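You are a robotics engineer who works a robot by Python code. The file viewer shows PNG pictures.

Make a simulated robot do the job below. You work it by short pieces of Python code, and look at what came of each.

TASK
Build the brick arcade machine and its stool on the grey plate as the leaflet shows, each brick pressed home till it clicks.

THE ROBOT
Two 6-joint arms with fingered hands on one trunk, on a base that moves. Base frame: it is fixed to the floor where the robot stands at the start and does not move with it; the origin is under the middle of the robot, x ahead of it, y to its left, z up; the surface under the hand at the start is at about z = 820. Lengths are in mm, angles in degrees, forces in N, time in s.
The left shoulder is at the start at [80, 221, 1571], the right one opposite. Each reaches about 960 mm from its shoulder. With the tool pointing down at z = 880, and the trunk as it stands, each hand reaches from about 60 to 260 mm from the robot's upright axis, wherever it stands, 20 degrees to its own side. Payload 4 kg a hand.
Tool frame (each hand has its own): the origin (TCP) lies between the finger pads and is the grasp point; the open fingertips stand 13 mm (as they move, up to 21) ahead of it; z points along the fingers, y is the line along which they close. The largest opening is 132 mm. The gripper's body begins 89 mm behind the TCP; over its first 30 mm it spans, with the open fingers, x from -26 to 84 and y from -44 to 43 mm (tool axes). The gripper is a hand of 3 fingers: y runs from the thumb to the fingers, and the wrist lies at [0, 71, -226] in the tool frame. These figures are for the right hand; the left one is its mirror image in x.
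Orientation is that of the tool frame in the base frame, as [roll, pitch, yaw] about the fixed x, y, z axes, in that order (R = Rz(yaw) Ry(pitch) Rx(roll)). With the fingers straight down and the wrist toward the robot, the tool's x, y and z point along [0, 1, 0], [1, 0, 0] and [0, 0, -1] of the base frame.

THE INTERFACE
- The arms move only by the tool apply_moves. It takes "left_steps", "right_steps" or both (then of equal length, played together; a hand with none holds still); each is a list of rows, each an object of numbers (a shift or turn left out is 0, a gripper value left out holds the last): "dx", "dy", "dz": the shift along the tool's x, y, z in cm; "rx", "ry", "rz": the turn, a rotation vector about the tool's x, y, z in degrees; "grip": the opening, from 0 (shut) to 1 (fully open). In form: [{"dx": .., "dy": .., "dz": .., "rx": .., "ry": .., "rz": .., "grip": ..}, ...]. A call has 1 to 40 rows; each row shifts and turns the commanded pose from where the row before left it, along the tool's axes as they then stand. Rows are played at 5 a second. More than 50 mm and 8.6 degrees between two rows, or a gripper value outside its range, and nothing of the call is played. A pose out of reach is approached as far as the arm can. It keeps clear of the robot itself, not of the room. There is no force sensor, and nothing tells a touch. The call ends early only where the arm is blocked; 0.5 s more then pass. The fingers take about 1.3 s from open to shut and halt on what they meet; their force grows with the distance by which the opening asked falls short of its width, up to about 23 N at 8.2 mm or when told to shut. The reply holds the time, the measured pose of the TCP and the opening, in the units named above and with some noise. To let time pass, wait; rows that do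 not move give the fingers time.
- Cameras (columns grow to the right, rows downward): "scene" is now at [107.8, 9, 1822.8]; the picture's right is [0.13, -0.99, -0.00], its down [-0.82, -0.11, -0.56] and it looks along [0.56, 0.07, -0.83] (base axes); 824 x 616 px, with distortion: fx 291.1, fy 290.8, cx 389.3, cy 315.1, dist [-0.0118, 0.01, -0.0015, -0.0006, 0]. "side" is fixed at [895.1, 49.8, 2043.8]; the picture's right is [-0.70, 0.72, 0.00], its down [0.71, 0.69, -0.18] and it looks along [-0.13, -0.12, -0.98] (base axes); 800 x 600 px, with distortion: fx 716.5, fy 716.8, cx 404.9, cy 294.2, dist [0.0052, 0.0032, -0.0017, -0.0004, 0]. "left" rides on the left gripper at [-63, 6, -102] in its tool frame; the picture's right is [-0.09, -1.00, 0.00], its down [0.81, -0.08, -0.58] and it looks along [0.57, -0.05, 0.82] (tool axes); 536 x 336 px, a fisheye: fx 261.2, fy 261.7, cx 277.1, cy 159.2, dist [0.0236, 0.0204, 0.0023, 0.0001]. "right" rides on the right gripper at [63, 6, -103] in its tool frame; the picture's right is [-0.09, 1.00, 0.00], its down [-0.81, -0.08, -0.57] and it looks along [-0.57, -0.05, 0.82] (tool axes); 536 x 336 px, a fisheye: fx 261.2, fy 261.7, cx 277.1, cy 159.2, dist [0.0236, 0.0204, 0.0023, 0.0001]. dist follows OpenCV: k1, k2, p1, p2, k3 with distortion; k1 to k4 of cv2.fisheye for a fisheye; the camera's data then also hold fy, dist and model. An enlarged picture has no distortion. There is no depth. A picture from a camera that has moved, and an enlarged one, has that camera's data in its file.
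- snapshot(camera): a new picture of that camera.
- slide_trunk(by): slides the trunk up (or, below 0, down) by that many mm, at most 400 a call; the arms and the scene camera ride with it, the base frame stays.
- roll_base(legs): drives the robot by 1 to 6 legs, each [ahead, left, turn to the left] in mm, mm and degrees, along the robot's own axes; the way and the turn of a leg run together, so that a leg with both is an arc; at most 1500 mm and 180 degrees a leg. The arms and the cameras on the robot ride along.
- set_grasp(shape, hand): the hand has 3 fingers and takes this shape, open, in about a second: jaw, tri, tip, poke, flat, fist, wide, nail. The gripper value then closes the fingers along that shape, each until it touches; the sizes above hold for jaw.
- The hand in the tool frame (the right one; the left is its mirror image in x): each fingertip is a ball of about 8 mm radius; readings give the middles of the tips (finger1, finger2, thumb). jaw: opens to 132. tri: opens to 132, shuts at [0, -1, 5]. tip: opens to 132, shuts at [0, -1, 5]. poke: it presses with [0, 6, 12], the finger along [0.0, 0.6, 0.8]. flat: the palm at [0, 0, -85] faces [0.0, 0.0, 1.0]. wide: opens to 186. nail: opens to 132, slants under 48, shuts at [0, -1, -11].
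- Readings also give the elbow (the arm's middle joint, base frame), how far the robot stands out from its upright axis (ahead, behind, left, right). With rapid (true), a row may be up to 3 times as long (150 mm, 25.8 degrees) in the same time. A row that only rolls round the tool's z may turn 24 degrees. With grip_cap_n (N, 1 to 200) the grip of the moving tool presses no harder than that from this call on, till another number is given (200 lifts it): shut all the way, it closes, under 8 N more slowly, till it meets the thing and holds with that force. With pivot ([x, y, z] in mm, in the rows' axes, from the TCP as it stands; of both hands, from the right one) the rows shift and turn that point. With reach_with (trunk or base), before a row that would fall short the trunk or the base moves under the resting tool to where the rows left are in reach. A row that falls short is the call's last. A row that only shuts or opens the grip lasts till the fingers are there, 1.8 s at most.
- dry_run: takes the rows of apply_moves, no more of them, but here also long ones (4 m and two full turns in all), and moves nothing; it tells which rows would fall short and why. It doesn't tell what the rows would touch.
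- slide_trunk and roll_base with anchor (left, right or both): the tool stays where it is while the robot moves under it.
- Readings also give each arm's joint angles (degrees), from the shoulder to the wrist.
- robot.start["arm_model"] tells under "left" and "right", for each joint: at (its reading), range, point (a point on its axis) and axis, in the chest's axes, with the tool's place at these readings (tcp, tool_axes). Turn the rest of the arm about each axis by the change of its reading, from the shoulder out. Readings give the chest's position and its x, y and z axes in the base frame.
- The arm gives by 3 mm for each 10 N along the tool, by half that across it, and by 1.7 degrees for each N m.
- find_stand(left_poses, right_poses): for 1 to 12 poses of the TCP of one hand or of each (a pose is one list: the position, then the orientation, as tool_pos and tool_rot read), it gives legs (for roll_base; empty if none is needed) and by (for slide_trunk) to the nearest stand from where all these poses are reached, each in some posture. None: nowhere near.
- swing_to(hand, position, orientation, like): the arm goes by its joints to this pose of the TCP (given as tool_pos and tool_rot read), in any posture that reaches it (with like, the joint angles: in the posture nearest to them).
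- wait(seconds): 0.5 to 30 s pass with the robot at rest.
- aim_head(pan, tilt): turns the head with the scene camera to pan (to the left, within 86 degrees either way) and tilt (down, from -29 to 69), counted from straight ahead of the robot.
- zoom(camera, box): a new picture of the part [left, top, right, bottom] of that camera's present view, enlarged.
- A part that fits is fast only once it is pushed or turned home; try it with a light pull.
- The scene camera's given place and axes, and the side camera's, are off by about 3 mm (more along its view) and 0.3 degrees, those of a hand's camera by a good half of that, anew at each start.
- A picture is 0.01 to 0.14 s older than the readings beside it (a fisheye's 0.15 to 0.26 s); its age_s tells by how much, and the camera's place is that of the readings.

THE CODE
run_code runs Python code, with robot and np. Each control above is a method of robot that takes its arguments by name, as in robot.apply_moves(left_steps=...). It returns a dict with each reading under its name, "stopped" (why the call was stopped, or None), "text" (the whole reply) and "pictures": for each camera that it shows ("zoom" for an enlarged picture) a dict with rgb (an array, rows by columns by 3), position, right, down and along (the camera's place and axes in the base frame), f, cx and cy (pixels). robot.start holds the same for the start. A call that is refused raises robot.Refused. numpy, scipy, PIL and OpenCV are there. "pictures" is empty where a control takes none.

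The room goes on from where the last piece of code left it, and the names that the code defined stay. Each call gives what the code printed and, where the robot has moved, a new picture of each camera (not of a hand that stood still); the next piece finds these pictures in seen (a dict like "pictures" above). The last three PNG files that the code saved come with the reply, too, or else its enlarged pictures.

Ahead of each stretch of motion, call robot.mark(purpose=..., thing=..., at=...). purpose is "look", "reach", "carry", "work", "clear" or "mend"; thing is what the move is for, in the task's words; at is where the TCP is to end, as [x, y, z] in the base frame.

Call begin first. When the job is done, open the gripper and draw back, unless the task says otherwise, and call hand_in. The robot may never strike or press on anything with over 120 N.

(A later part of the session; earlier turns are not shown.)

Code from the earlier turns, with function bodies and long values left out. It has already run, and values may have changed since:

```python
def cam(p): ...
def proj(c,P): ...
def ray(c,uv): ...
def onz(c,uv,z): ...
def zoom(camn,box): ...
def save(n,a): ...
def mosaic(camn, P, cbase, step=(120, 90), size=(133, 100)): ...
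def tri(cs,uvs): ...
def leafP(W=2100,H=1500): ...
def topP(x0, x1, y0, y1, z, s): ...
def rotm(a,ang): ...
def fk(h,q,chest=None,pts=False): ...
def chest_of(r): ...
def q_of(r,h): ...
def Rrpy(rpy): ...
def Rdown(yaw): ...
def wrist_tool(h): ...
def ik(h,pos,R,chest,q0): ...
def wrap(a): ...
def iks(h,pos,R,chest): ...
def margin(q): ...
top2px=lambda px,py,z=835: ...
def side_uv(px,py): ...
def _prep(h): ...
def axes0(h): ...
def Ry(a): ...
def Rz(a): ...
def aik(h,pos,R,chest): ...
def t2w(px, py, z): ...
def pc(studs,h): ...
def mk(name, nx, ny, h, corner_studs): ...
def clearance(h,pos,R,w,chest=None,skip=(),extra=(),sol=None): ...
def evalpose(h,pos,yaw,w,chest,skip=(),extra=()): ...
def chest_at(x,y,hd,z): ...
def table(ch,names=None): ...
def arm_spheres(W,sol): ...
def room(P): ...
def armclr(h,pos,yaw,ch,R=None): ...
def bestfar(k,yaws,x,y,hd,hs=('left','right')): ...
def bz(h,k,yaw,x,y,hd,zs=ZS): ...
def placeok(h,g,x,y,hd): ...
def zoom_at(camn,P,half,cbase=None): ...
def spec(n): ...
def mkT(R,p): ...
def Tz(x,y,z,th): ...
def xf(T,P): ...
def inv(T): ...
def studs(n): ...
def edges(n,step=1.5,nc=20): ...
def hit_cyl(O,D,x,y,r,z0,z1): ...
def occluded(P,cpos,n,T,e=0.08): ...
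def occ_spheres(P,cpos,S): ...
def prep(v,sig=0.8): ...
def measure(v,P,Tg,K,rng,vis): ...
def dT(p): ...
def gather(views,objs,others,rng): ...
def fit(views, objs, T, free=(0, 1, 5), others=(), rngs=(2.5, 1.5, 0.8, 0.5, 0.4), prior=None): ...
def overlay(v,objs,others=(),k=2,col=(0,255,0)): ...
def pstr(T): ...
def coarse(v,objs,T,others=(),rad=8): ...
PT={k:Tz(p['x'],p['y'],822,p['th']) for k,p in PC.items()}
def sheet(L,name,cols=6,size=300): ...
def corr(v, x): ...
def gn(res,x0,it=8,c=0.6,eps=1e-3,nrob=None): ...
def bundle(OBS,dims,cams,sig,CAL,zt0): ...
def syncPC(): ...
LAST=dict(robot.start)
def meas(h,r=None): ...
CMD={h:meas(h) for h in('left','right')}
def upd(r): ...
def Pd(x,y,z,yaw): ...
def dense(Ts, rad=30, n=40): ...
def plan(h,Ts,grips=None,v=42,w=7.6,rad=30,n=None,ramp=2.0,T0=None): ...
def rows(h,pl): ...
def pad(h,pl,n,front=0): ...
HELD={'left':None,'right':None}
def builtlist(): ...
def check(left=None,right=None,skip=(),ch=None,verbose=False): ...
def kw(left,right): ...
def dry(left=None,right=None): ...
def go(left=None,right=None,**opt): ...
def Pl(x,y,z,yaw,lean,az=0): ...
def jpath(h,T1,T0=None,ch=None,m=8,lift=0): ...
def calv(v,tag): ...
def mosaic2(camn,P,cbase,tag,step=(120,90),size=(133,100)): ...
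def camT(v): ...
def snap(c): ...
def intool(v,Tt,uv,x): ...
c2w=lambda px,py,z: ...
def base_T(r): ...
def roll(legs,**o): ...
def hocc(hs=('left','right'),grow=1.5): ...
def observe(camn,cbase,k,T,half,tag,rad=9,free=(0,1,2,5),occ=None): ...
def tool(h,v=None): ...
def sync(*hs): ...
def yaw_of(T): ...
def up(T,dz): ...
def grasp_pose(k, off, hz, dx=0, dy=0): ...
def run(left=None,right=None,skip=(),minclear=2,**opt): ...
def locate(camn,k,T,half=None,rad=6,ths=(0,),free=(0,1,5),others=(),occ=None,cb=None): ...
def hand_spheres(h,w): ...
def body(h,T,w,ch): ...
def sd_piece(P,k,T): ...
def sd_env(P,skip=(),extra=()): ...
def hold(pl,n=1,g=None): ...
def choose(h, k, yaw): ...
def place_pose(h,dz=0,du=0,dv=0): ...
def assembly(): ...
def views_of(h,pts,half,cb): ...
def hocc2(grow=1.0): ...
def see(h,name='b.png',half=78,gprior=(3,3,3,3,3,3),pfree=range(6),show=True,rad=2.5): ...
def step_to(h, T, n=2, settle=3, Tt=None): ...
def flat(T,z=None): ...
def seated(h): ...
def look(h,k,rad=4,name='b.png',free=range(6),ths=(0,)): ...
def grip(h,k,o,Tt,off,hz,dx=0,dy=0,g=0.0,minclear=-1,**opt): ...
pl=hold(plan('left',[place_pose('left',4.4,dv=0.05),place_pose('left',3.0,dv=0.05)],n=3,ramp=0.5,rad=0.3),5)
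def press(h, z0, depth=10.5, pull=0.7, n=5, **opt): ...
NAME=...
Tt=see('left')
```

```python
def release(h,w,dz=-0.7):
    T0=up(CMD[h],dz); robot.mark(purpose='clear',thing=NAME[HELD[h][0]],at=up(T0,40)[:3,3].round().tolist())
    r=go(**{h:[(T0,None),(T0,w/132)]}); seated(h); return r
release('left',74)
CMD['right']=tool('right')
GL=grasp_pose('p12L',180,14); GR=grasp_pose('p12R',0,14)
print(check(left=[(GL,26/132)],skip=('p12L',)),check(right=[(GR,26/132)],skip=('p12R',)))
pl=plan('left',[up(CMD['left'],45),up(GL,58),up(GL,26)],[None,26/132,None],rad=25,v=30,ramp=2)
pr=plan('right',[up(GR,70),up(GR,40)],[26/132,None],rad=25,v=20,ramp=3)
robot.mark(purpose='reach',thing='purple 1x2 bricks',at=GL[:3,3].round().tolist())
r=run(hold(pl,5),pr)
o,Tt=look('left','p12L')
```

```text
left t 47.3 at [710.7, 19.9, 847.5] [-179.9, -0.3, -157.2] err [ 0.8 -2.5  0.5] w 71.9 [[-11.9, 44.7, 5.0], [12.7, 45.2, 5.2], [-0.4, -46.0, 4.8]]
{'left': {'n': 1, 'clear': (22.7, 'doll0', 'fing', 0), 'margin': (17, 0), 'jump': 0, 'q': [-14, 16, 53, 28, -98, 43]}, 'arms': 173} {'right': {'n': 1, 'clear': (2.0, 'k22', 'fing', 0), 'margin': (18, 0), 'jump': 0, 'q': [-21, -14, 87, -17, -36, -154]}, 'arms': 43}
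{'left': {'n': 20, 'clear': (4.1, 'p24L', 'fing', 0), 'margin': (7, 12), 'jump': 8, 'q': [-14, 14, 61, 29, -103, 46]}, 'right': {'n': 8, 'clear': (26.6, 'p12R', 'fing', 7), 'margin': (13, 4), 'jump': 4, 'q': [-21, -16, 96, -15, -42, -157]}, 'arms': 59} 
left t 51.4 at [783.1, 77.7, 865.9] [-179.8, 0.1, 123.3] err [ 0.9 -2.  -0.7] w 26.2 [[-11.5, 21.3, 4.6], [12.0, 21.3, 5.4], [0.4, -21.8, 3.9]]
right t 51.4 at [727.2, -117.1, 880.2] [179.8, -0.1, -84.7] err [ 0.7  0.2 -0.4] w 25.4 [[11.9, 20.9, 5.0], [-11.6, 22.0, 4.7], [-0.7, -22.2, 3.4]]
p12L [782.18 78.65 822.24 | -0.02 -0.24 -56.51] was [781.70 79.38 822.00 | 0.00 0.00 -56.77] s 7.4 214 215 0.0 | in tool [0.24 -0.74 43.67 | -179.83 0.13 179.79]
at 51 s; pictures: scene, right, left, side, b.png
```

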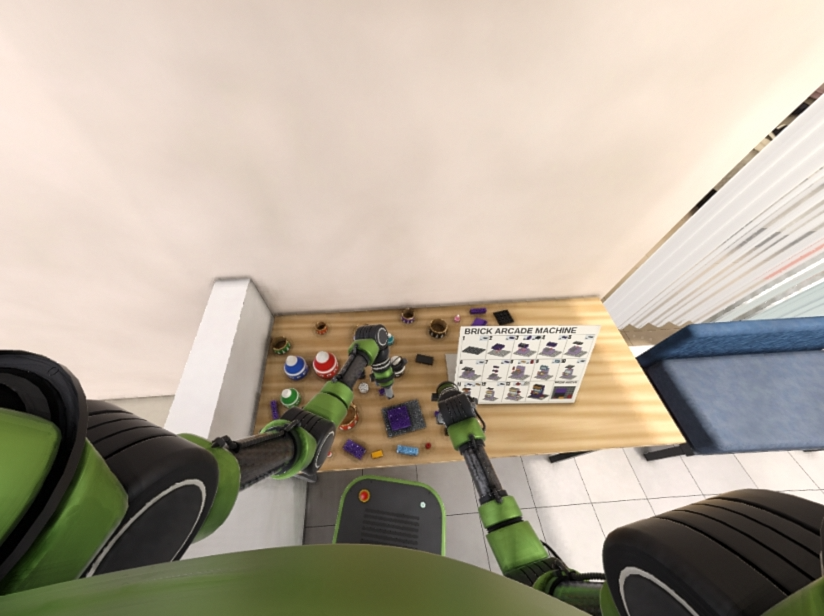

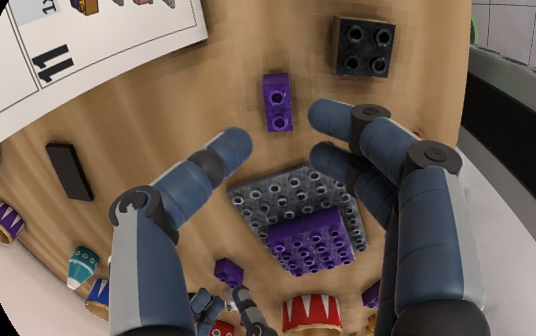

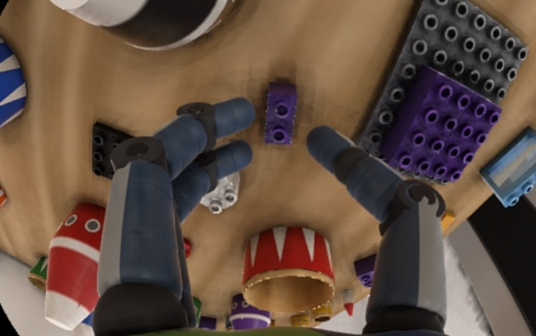

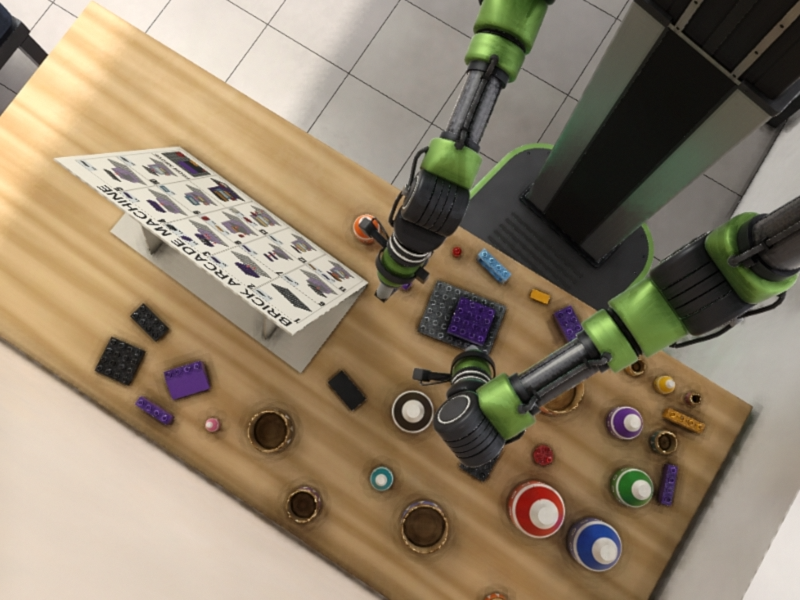

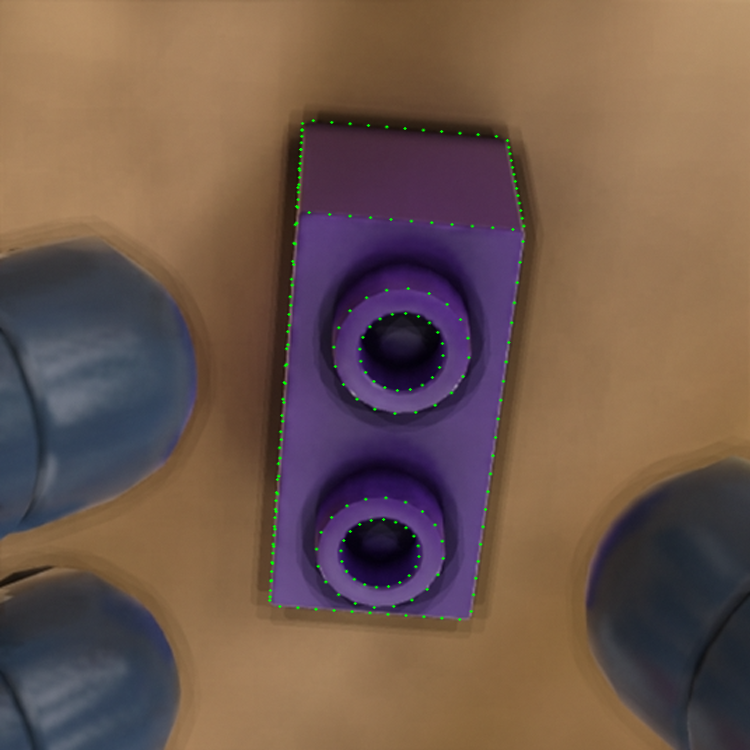

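```python
robot.mark(purpose='reach',thing='purple 1x2 brick',at=GL[:3,3].round().tolist())
o=grip('left','p12L',o,Tt,180,14,grip_cap_n=14)
```

```text
{'left': {'n': 9, 'clear': (22.2, 'doll0', 'fing', 4), 'margin': (12, 0), 'jump': 2, 'q': [-13, 16, 53, 28, -98, 43]}, 'arms': 113}
left t 54.1 at [783.2, 78.0, 841.7] [-179.8, 0.1, 123.3] err [ 0.5 -1.   0.9] w 14.0 [[-11.9, 13.7, 4.6], [12.2, 13.1, 5.8], [0.5, -14.4, 2.6]]
p12L [780.47 76.99 822.40 | -1.78 0.03 -56.82] was [782.18 78.65 822.24 | 0.00 0.00 -56.51] s 6.7 174 179 0.01 | in tool [0.71 -1.74 18.66 | 178.46 -0.19 -179.97]
at 54 s; pictures: scene, left, side, b.png
```

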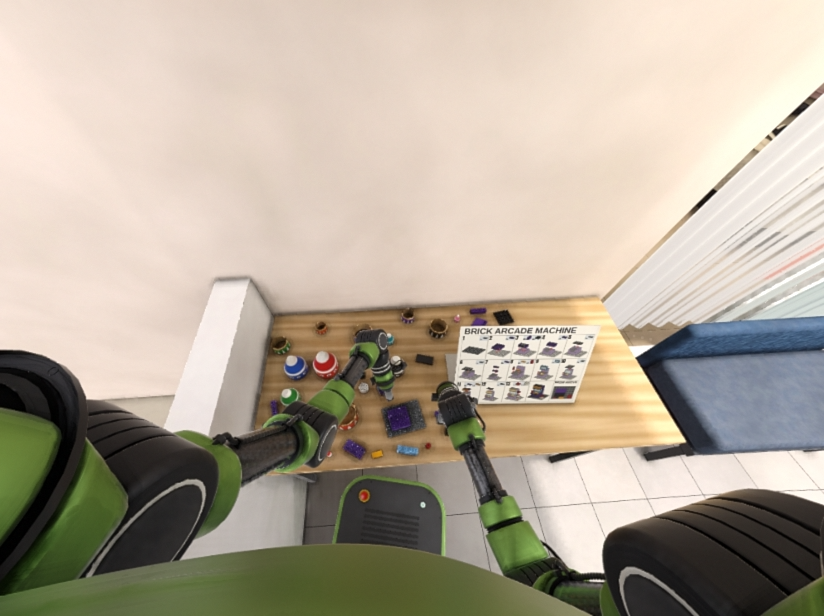

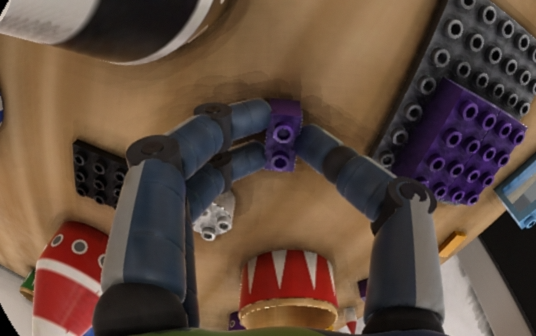

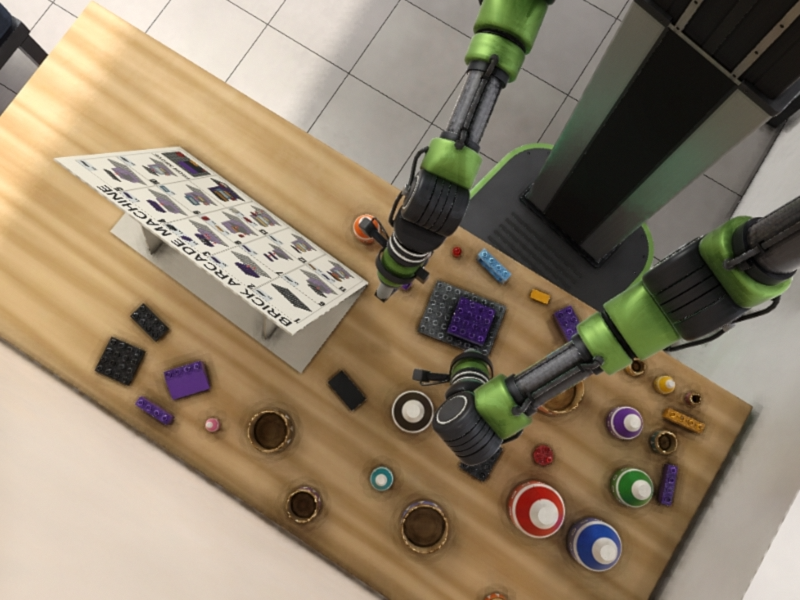

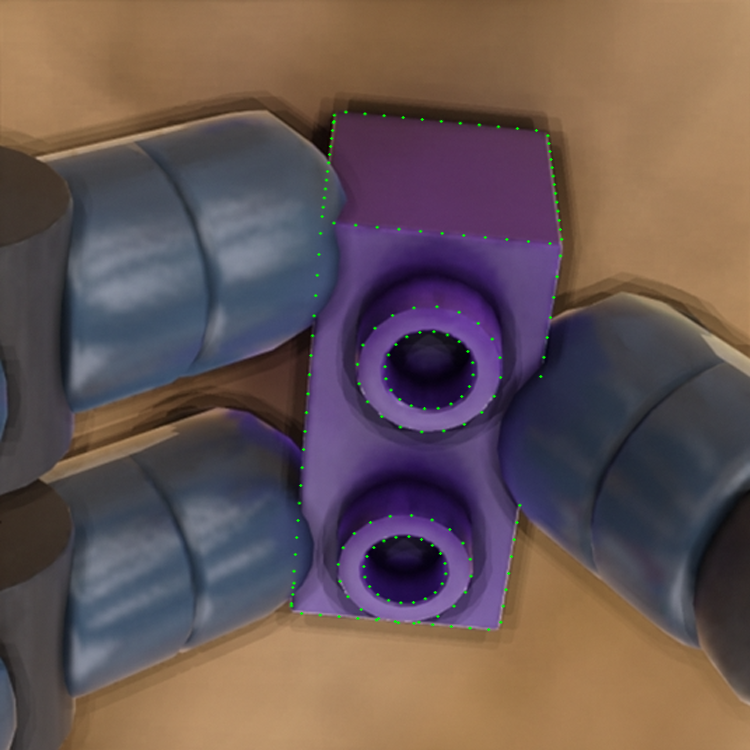

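```python
def carry(h,k,yaw,lift,over,dz=8,du=0,dv=0,via=(),settle=6,minclear=0,rad=25,v=36,other=None,**kwargs):
    choose(h,k,yaw); P=place_pose(h,dz,du,dv)
    pl=hold(plan(h,[up(CMD[h],lift)]+list(via)+[up(P,over),P],rad=rad,v=v,ramp=3),settle)
    robot.mark(purpose='carry',thing=NAME[k],at=place_pose(h)[:3,3].round().tolist())
    a={h:pl}
    if other: a['left' if h=='right' else 'right']=other
    r=run(**a,minclear=minclear); return see(h,rad=3.5,**kwargs)
Tt=carry('left','p12L',-157,55,22)
```

```text
{'left': {'n': 22, 'clear': (4.2, 'p24R', 'held', 15), 'margin': (7, 2), 'jump': 9, 'q': [-28, -14, 94, 30, -52, 128]}, 'arms': 59} 
left t 58.6 at [671.9, 33.3, 873.3] [178.3, 0.5, -157.0] err [-0.2 -0.1 -1. ] w 14.0 [[-11.9, 13.7, 4.6], [12.2, 13.1, 5.8], [0.5, -14.4, 2.6]]
off target [-0.06 0.98 6.86 | 0.65 -0.73 0.05] | in hand [0.83 -1.74 19.09 | 177.61 0.29 -179.68] | plate [701.72 0.02 821.57 | 0.08 0.03 -67.26]
   tool [672.50 32.47 873.17 | 178.31 0.46 -156.88] cmd [672.14 33.36 874.31 | 178.46 0.19 -157.29] n 172 0.01 [0.22, 0.18, 0.34, 0.49, 0.38, 0.34] 2253 0.17
at 59 s; pictures: scene, left, side, b.png
```

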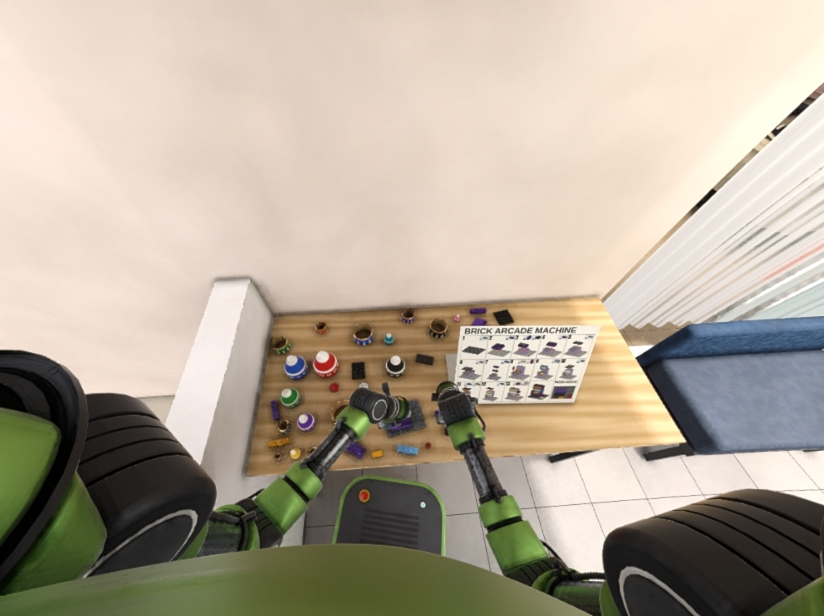

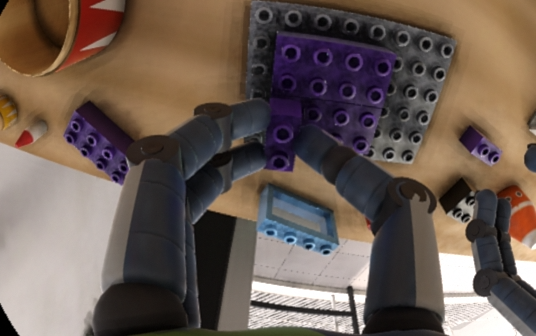

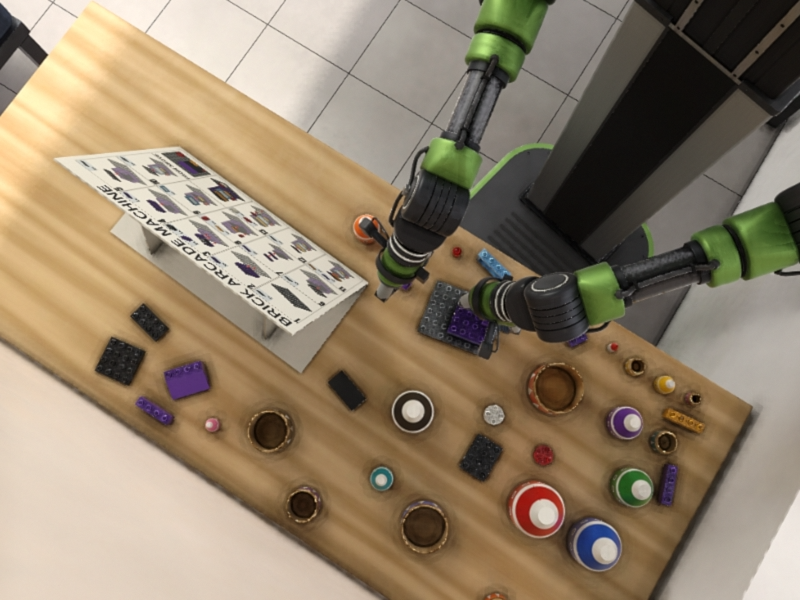

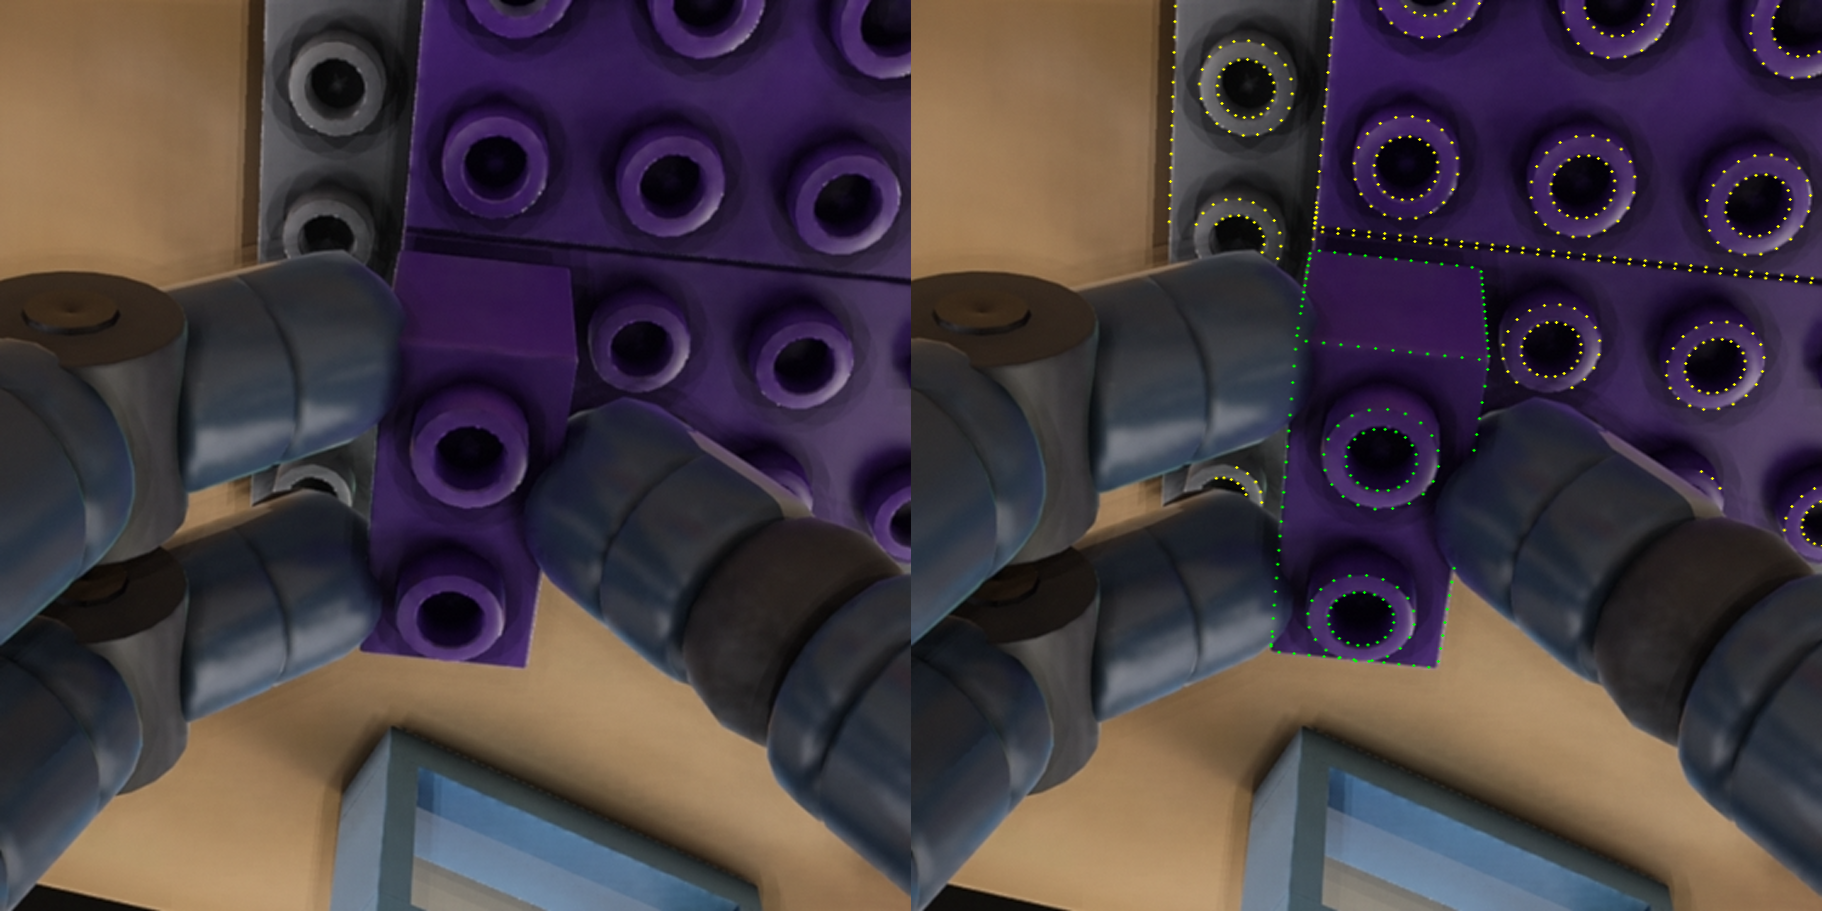

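```python
def engage(h,Tt,z=3.2,du=0,dv=0,settle=5,**kwargs):
    CMD[h]=Tt; z0=see.E[2,3]; mid=max(min(z0,5.5),z+0.8)
    pl=hold(plan(h,[place_pose(h,mid,du,dv),place_pose(h,z,du,dv)],n=4,ramp=1,rad=0.5),settle)
    r=go(**{h:pl}); return see(h,**kwargs)
Tt=engage('left',Tt)
```

```text
left t 60.5 at [672.8, 31.4, 870.6] [177.8, -0.1, -157.1] err [ 0.9 -0.5  1.1] w 14.0 [[-11.9, 13.7, 4.6], [12.2, 13.1, 5.8], [0.5, -14.4, 2.6]]
off target [-0.04 0.02 4.34 | 0.19 -0.14 0.11] | in hand [0.80 -1.75 19.03 | 177.55 0.21 -179.74] | plate [701.15 0.21 821.61 | -0.04 -0.07 -67.34]
   tool [671.35 32.30 870.60 | 177.76 -0.05 -156.96] cmd [671.92 31.91 869.51 | 177.58 -0.19 -156.93] n 171 0.0 [0.23, 0.18, 0.34, 0.48, 0.36, 0.32] 2209 0.18
at 61 s; pictures: scene, side, b.png
```

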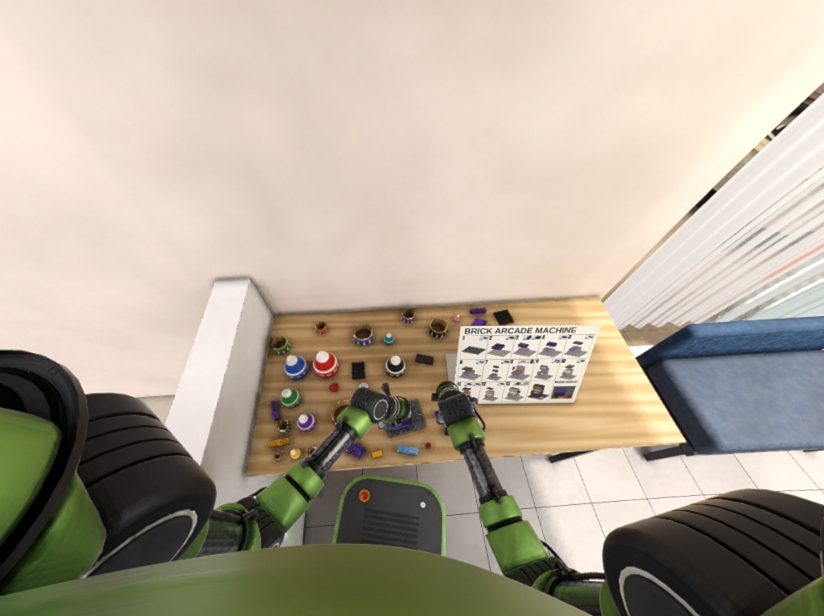

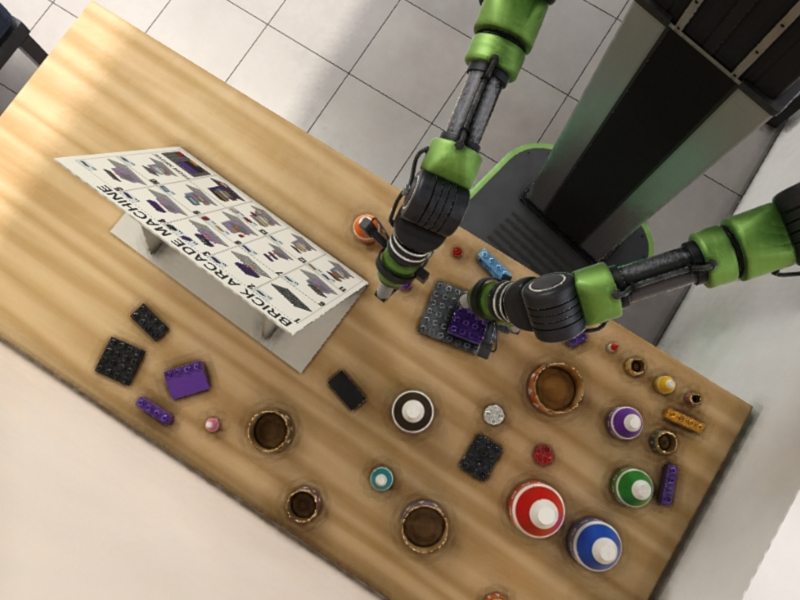

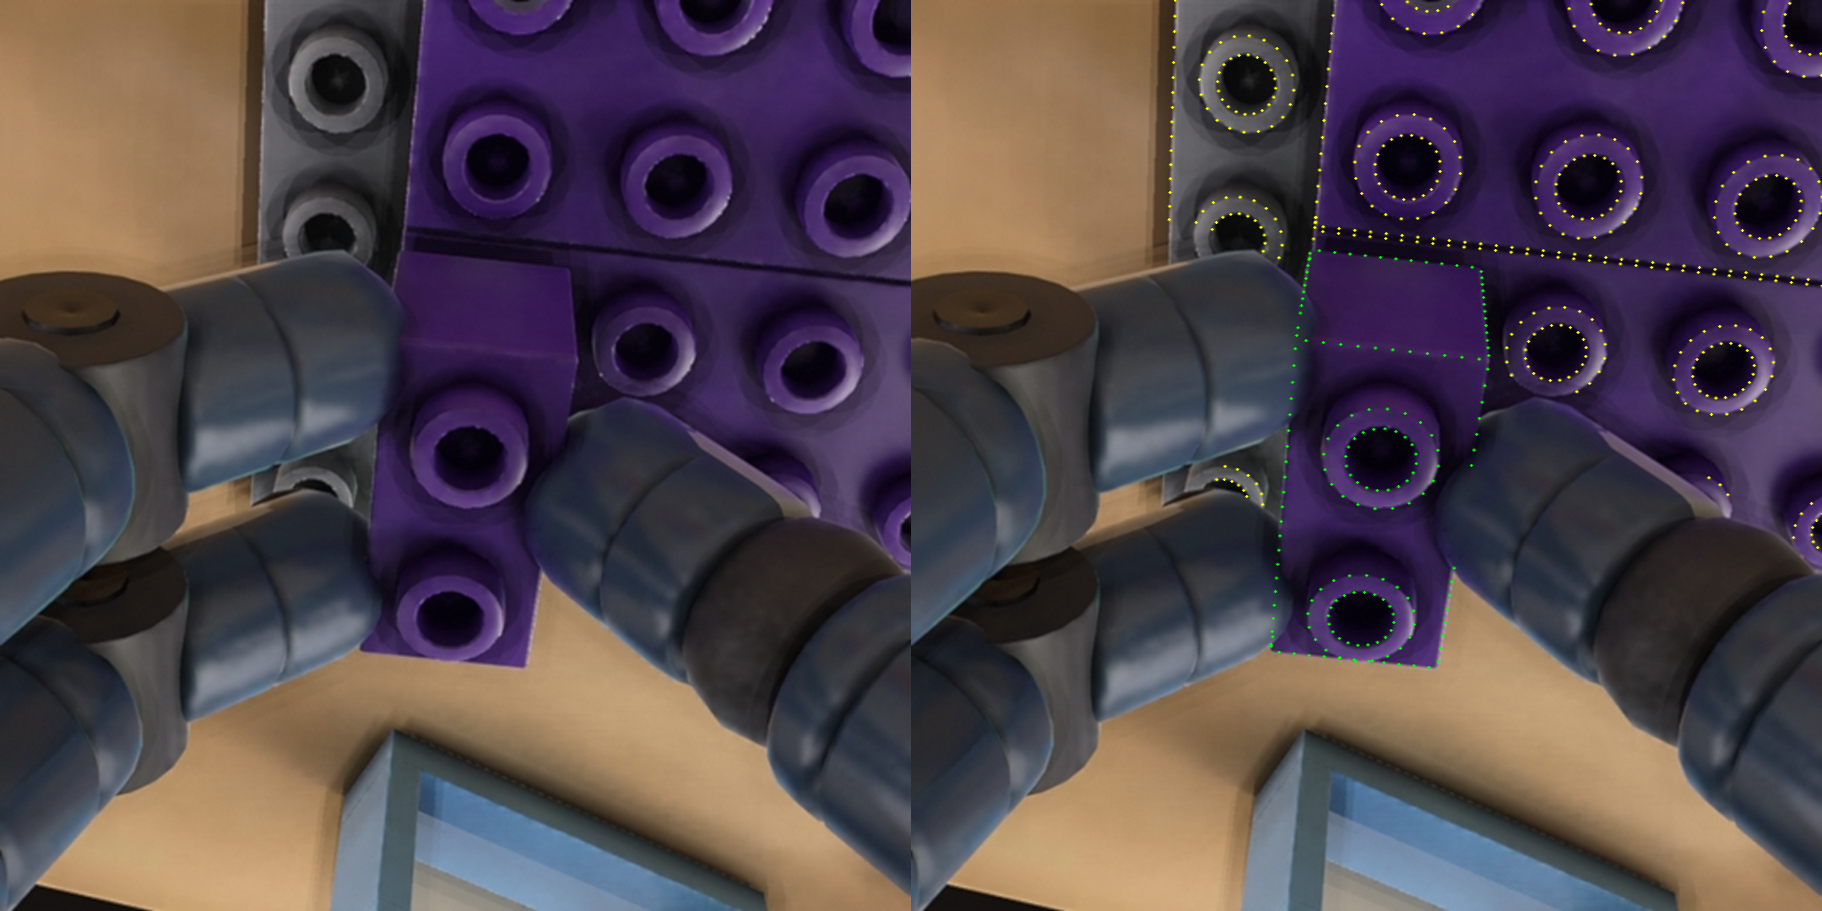

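```python
r=press('left',3.2,depth=5.5,n=4)
Tt=see('left',rad=3.5)
```

```text
left t 63.4 at [671.8, 33.8, 867.2] [177.1, -0.4, -156.9] err [-0.1  1.9  0.2] w 14.4 [[-12.2, 13.5, 3.2], [11.9, 13.2, 3.5], [0.5, -14.4, 2.6]]
off target [0.14 -0.27 -0.69 | -0.11 0.01 -0.10] | in hand [1.04 -1.71 18.68 | 178.09 -0.07 -179.56] | plate [700.81 1.67 822.59 | -0.31 0.97 -67.26]
   tool [671.43 32.94 867.00 | 177.10 -0.33 -156.91] cmd [671.92 31.91 867.01 | 177.58 -0.19 -156.93] n 175 0.01 [0.23, 0.17, 0.35, 0.48, 0.38, 0.3] 2097 0.22
at 63 s; pictures: scene, left, side, b.png
```

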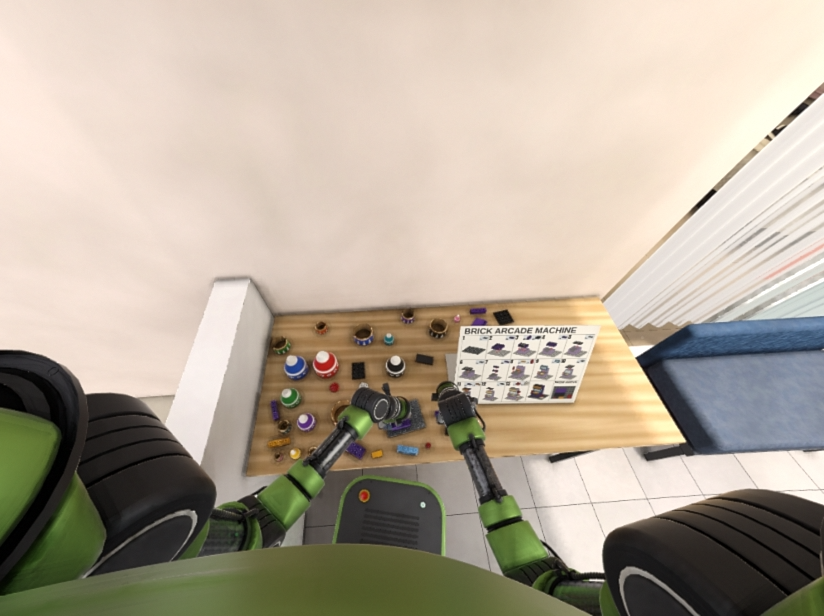

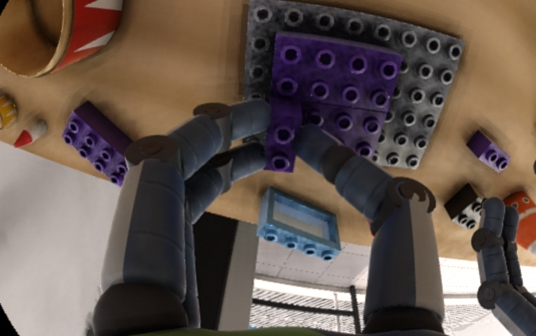

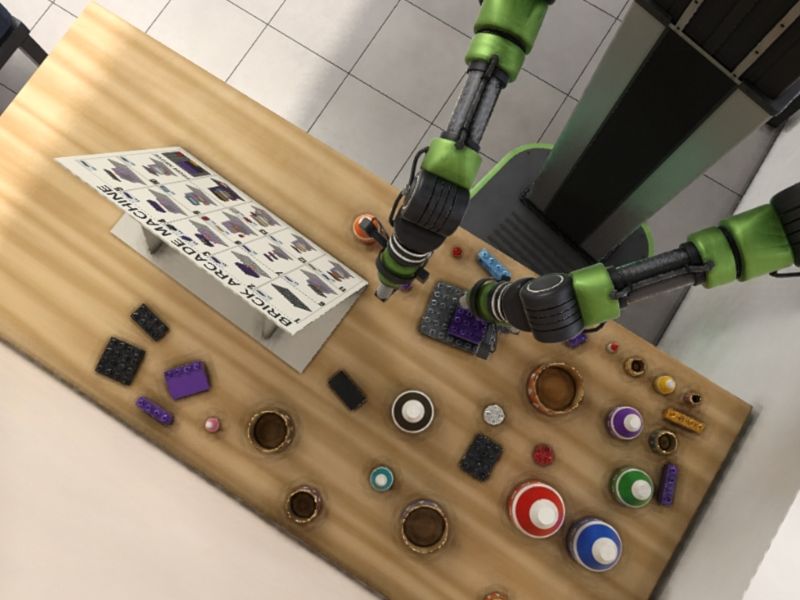

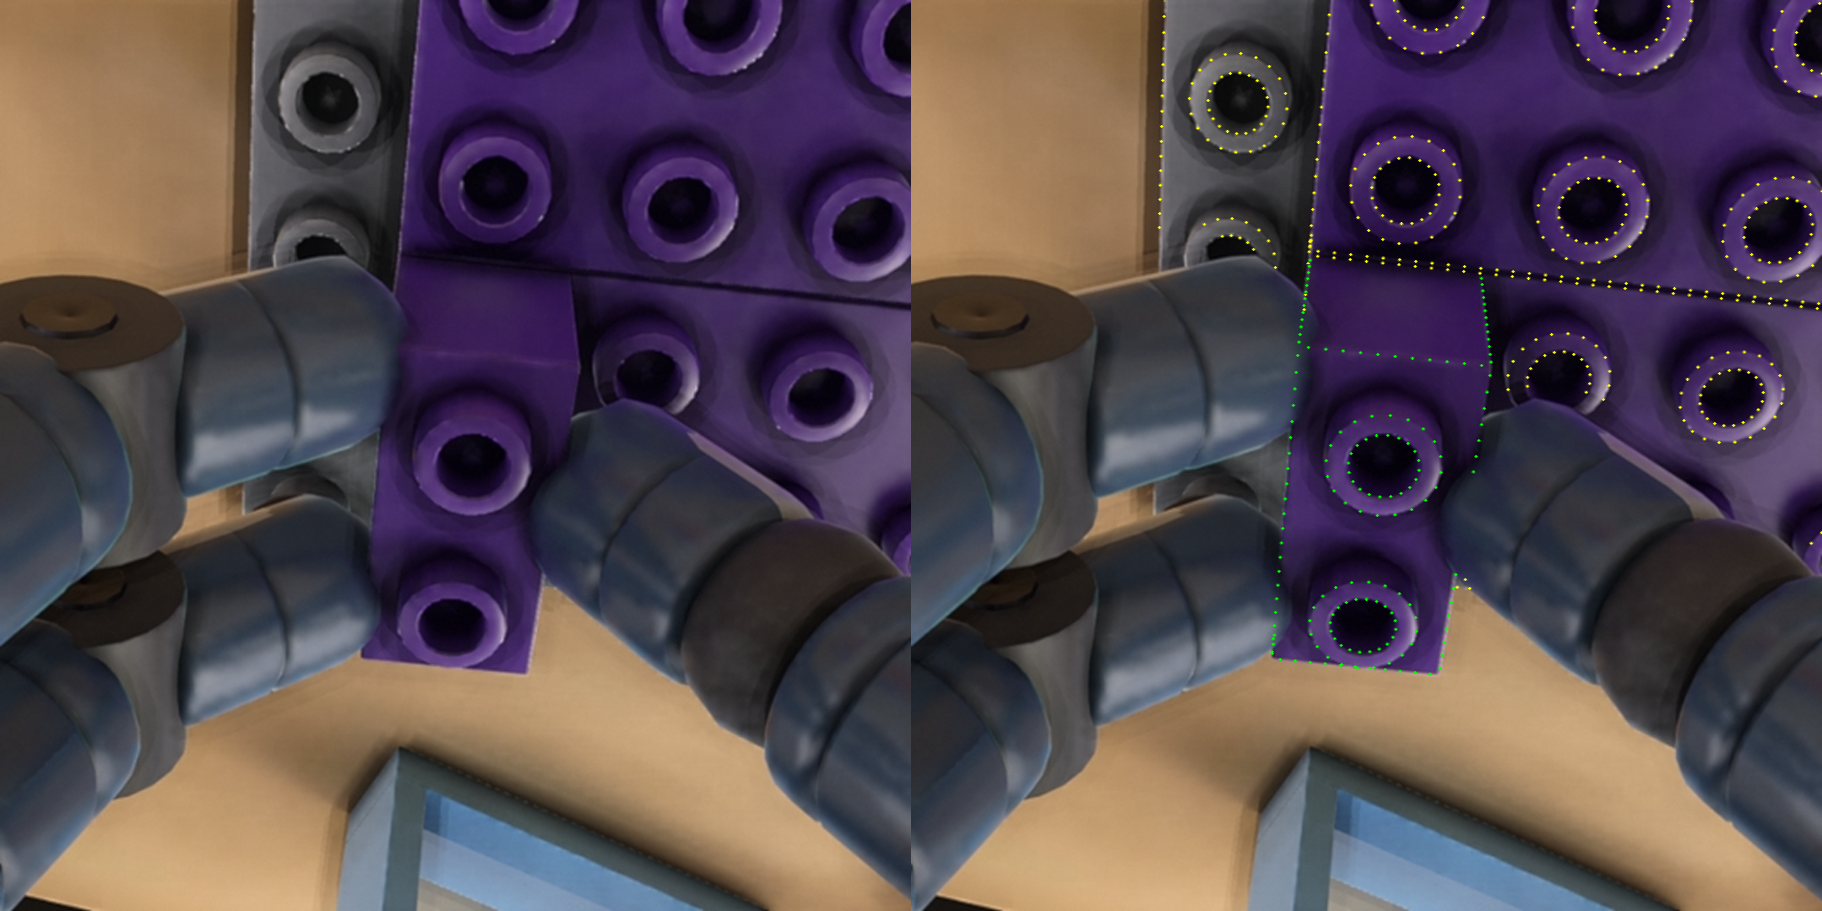

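```python
release('left',27,dz=-1.2)
CMD['right']=tool('right')
GL=grasp_pose('p24F',-90,14.5); GR=grasp_pose('p12R',0,14)
print(check(left=[(GL,73/132)],skip=('p24F',)))
pl=plan('left',[up(CMD['left'],42),up(GL,70),up(GL,45)],[None,73/132,None],rad=25,v=30,ramp=2)
pr=hold(plan('right',[up(GR,24)],[25/132],v=8,ramp=2),5)
robot.mark(purpose='reach',thing='purple 1x2 brick',at=GR[:3,3].round().tolist())
r=run(pl,pr)
o,Tt=look('right','p12R')
```

```text
left t 64.7 at [671.8, 32.1, 865.9] [177.1, -0.4, -156.9] err [-0.1  0.2  0.1] w 28.0 [[-11.9, 21.1, 4.7], [11.5, 21.7, 4.9], [-0.3, -22.0, 3.8]]
{'left': {'n': 1, 'clear': (9.8, 'otile', 'fing', 0), 'margin': (28, 0), 'jump': 0, 'q': [-3, -23, 94, 38, -87, 65]}, 'arms': 190}
{'left': {'n': 11, 'clear': (4.9, 'p12L', 'fing', 0), 'margin': (21, 8), 'jump': 10, 'q': [-3, -25, 104, 38, -92, 69]}, 'right': {'n': 9, 'clear': (13.7, 'p12R', 'fing', 3), 'margin': (16, 0), 'jump': 1, 'q': [-21, -15, 93, -16, -40, -155]}, 'arms': 56} 
left t 67.5 at [583.3, 144.5, 887.3] [179.7, -0.2, 158.8] err [-0.4  1.3  1.2] w 71.5 [[-12.3, 43.7, 5.0], [11.8, 44.2, 5.2], [-0.1, -46.0, 4.4]]
right t 67.5 at [726.5, -118.9, 866.0] [179.8, 0.3, -84.7] err [ 0.  -1.6  1.4] w 24.6 [[11.9, 20.9, 5.0], [-11.6, 22.0, 4.7], [0.7, -21.6, 3.8]]
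p12R [727.08 -117.63 821.33 | 0.03 -0.07 -84.74] was [727.06 -117.27 822.00 | 0.00 0.00 -84.69] s 7.5 187 187 0.0 | in tool [0.39 -1.15 44.10 | -179.78 0.39 -0.08]
at 67 s; pictures: scene, right, left, side, b.png
```

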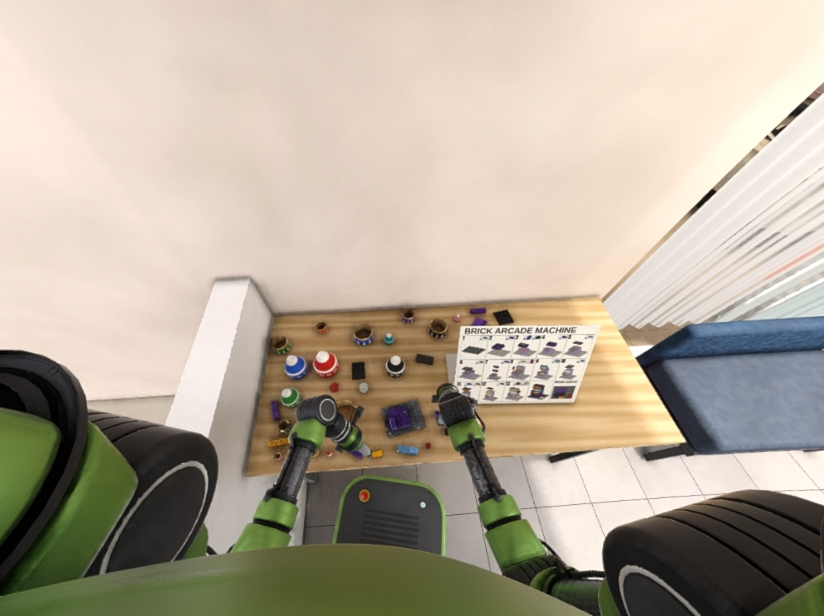

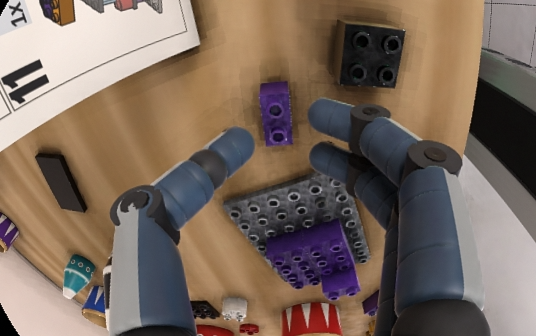

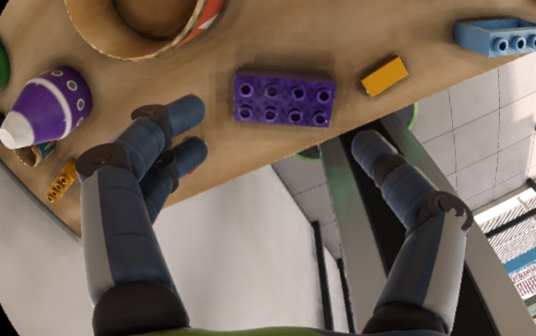

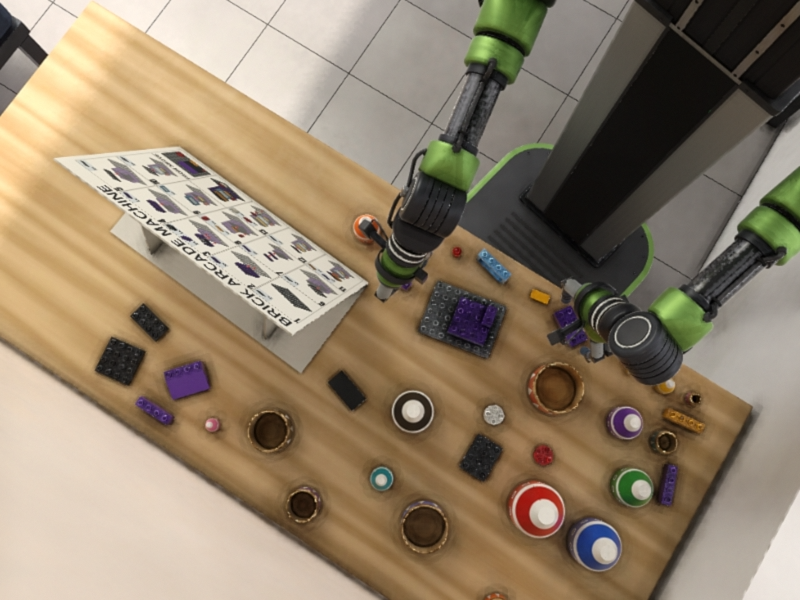

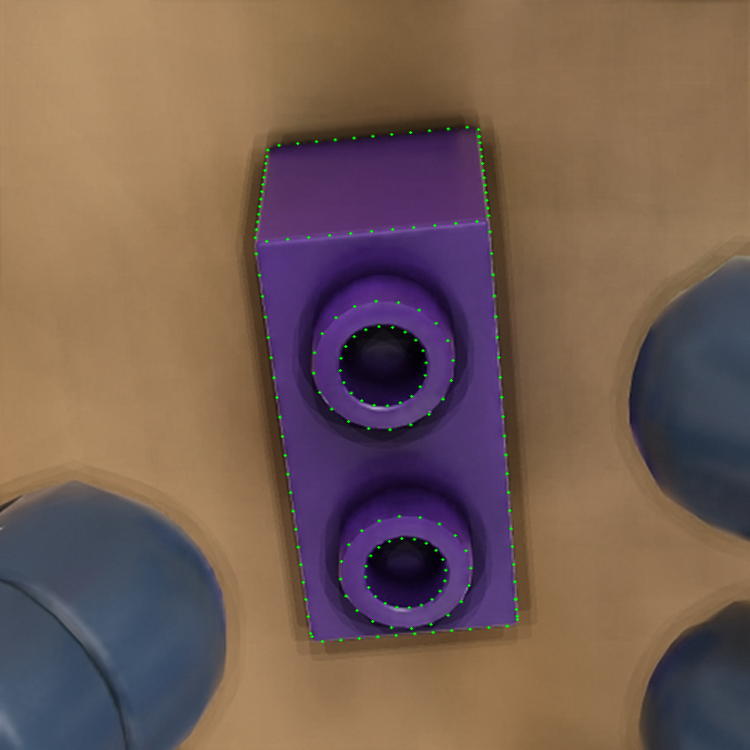

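```python
o=grip('right','p12R',o,Tt,0,14.5,dy=-0.7,grip_cap_n=14)
assert 11<LAST['right_gripper_width']<17
Tt=carry('right','p12R',-157,60,30)
```

```text
{'right': {'n': 9, 'clear': (2.6, 'k22', 'fing', 4), 'margin': (16, 0), 'jump': 2, 'q': [-21, -13, 87, -17, -36, -154]}, 'arms': 164}
right t 70.2 at [726.7, -117.6, 841.6] [179.7, -0.2, -84.7] err [-0.5  0.   1.2] w 11.9 [[11.7, 14.0, 4.9], [-12.2, 13.7, 5.5], [-0.2, -12.8, 3.2]]
p12R [725.76 -117.88 822.45 | 3.20 0.50 -85.83] was [727.08 -117.63 821.33 | 0.00 0.00 -84.74] s 6.0 153 158 0.02 | in tool [0.55 0.68 17.46 | -176.41 -0.84 1.04]
{'right': {'n': 21, 'clear': (4.2, 'p24R', 'held', 14), 'margin': (16, 2), 'jump': 12, 'q': [-44, 0, 80, -34, -95, -68]}, 'arms': 40} 
right t 74.5 at [690.5, -14.2, 873.8] [176.5, -0.3, -155.8] err [-0.1 -1.   0.8] w 11.9 [[11.7, 14.0, 4.9], [-11.6, 12.5, 5.1], [-0.3, -14.1, 4.4]]
off target [1.33 0.91 7.58 | 0.12 1.01 0.54] | in hand [0.61 0.50 17.90 | -177.52 -0.48 0.90] | plate [700.82 2.85 820.92 | -0.12 0.01 -67.24]
   tool [691.91 -12.72 871.95 | 176.49 -0.43 -155.78] cmd [690.58 -13.20 872.98 | 176.40 -0.77 -156.16] n 155 0.01 [0.2, 0.14, 0.31, 0.4, 0.38, 0.33] 1886 0.22
at 75 s; pictures: scene, right, side, b.png
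```

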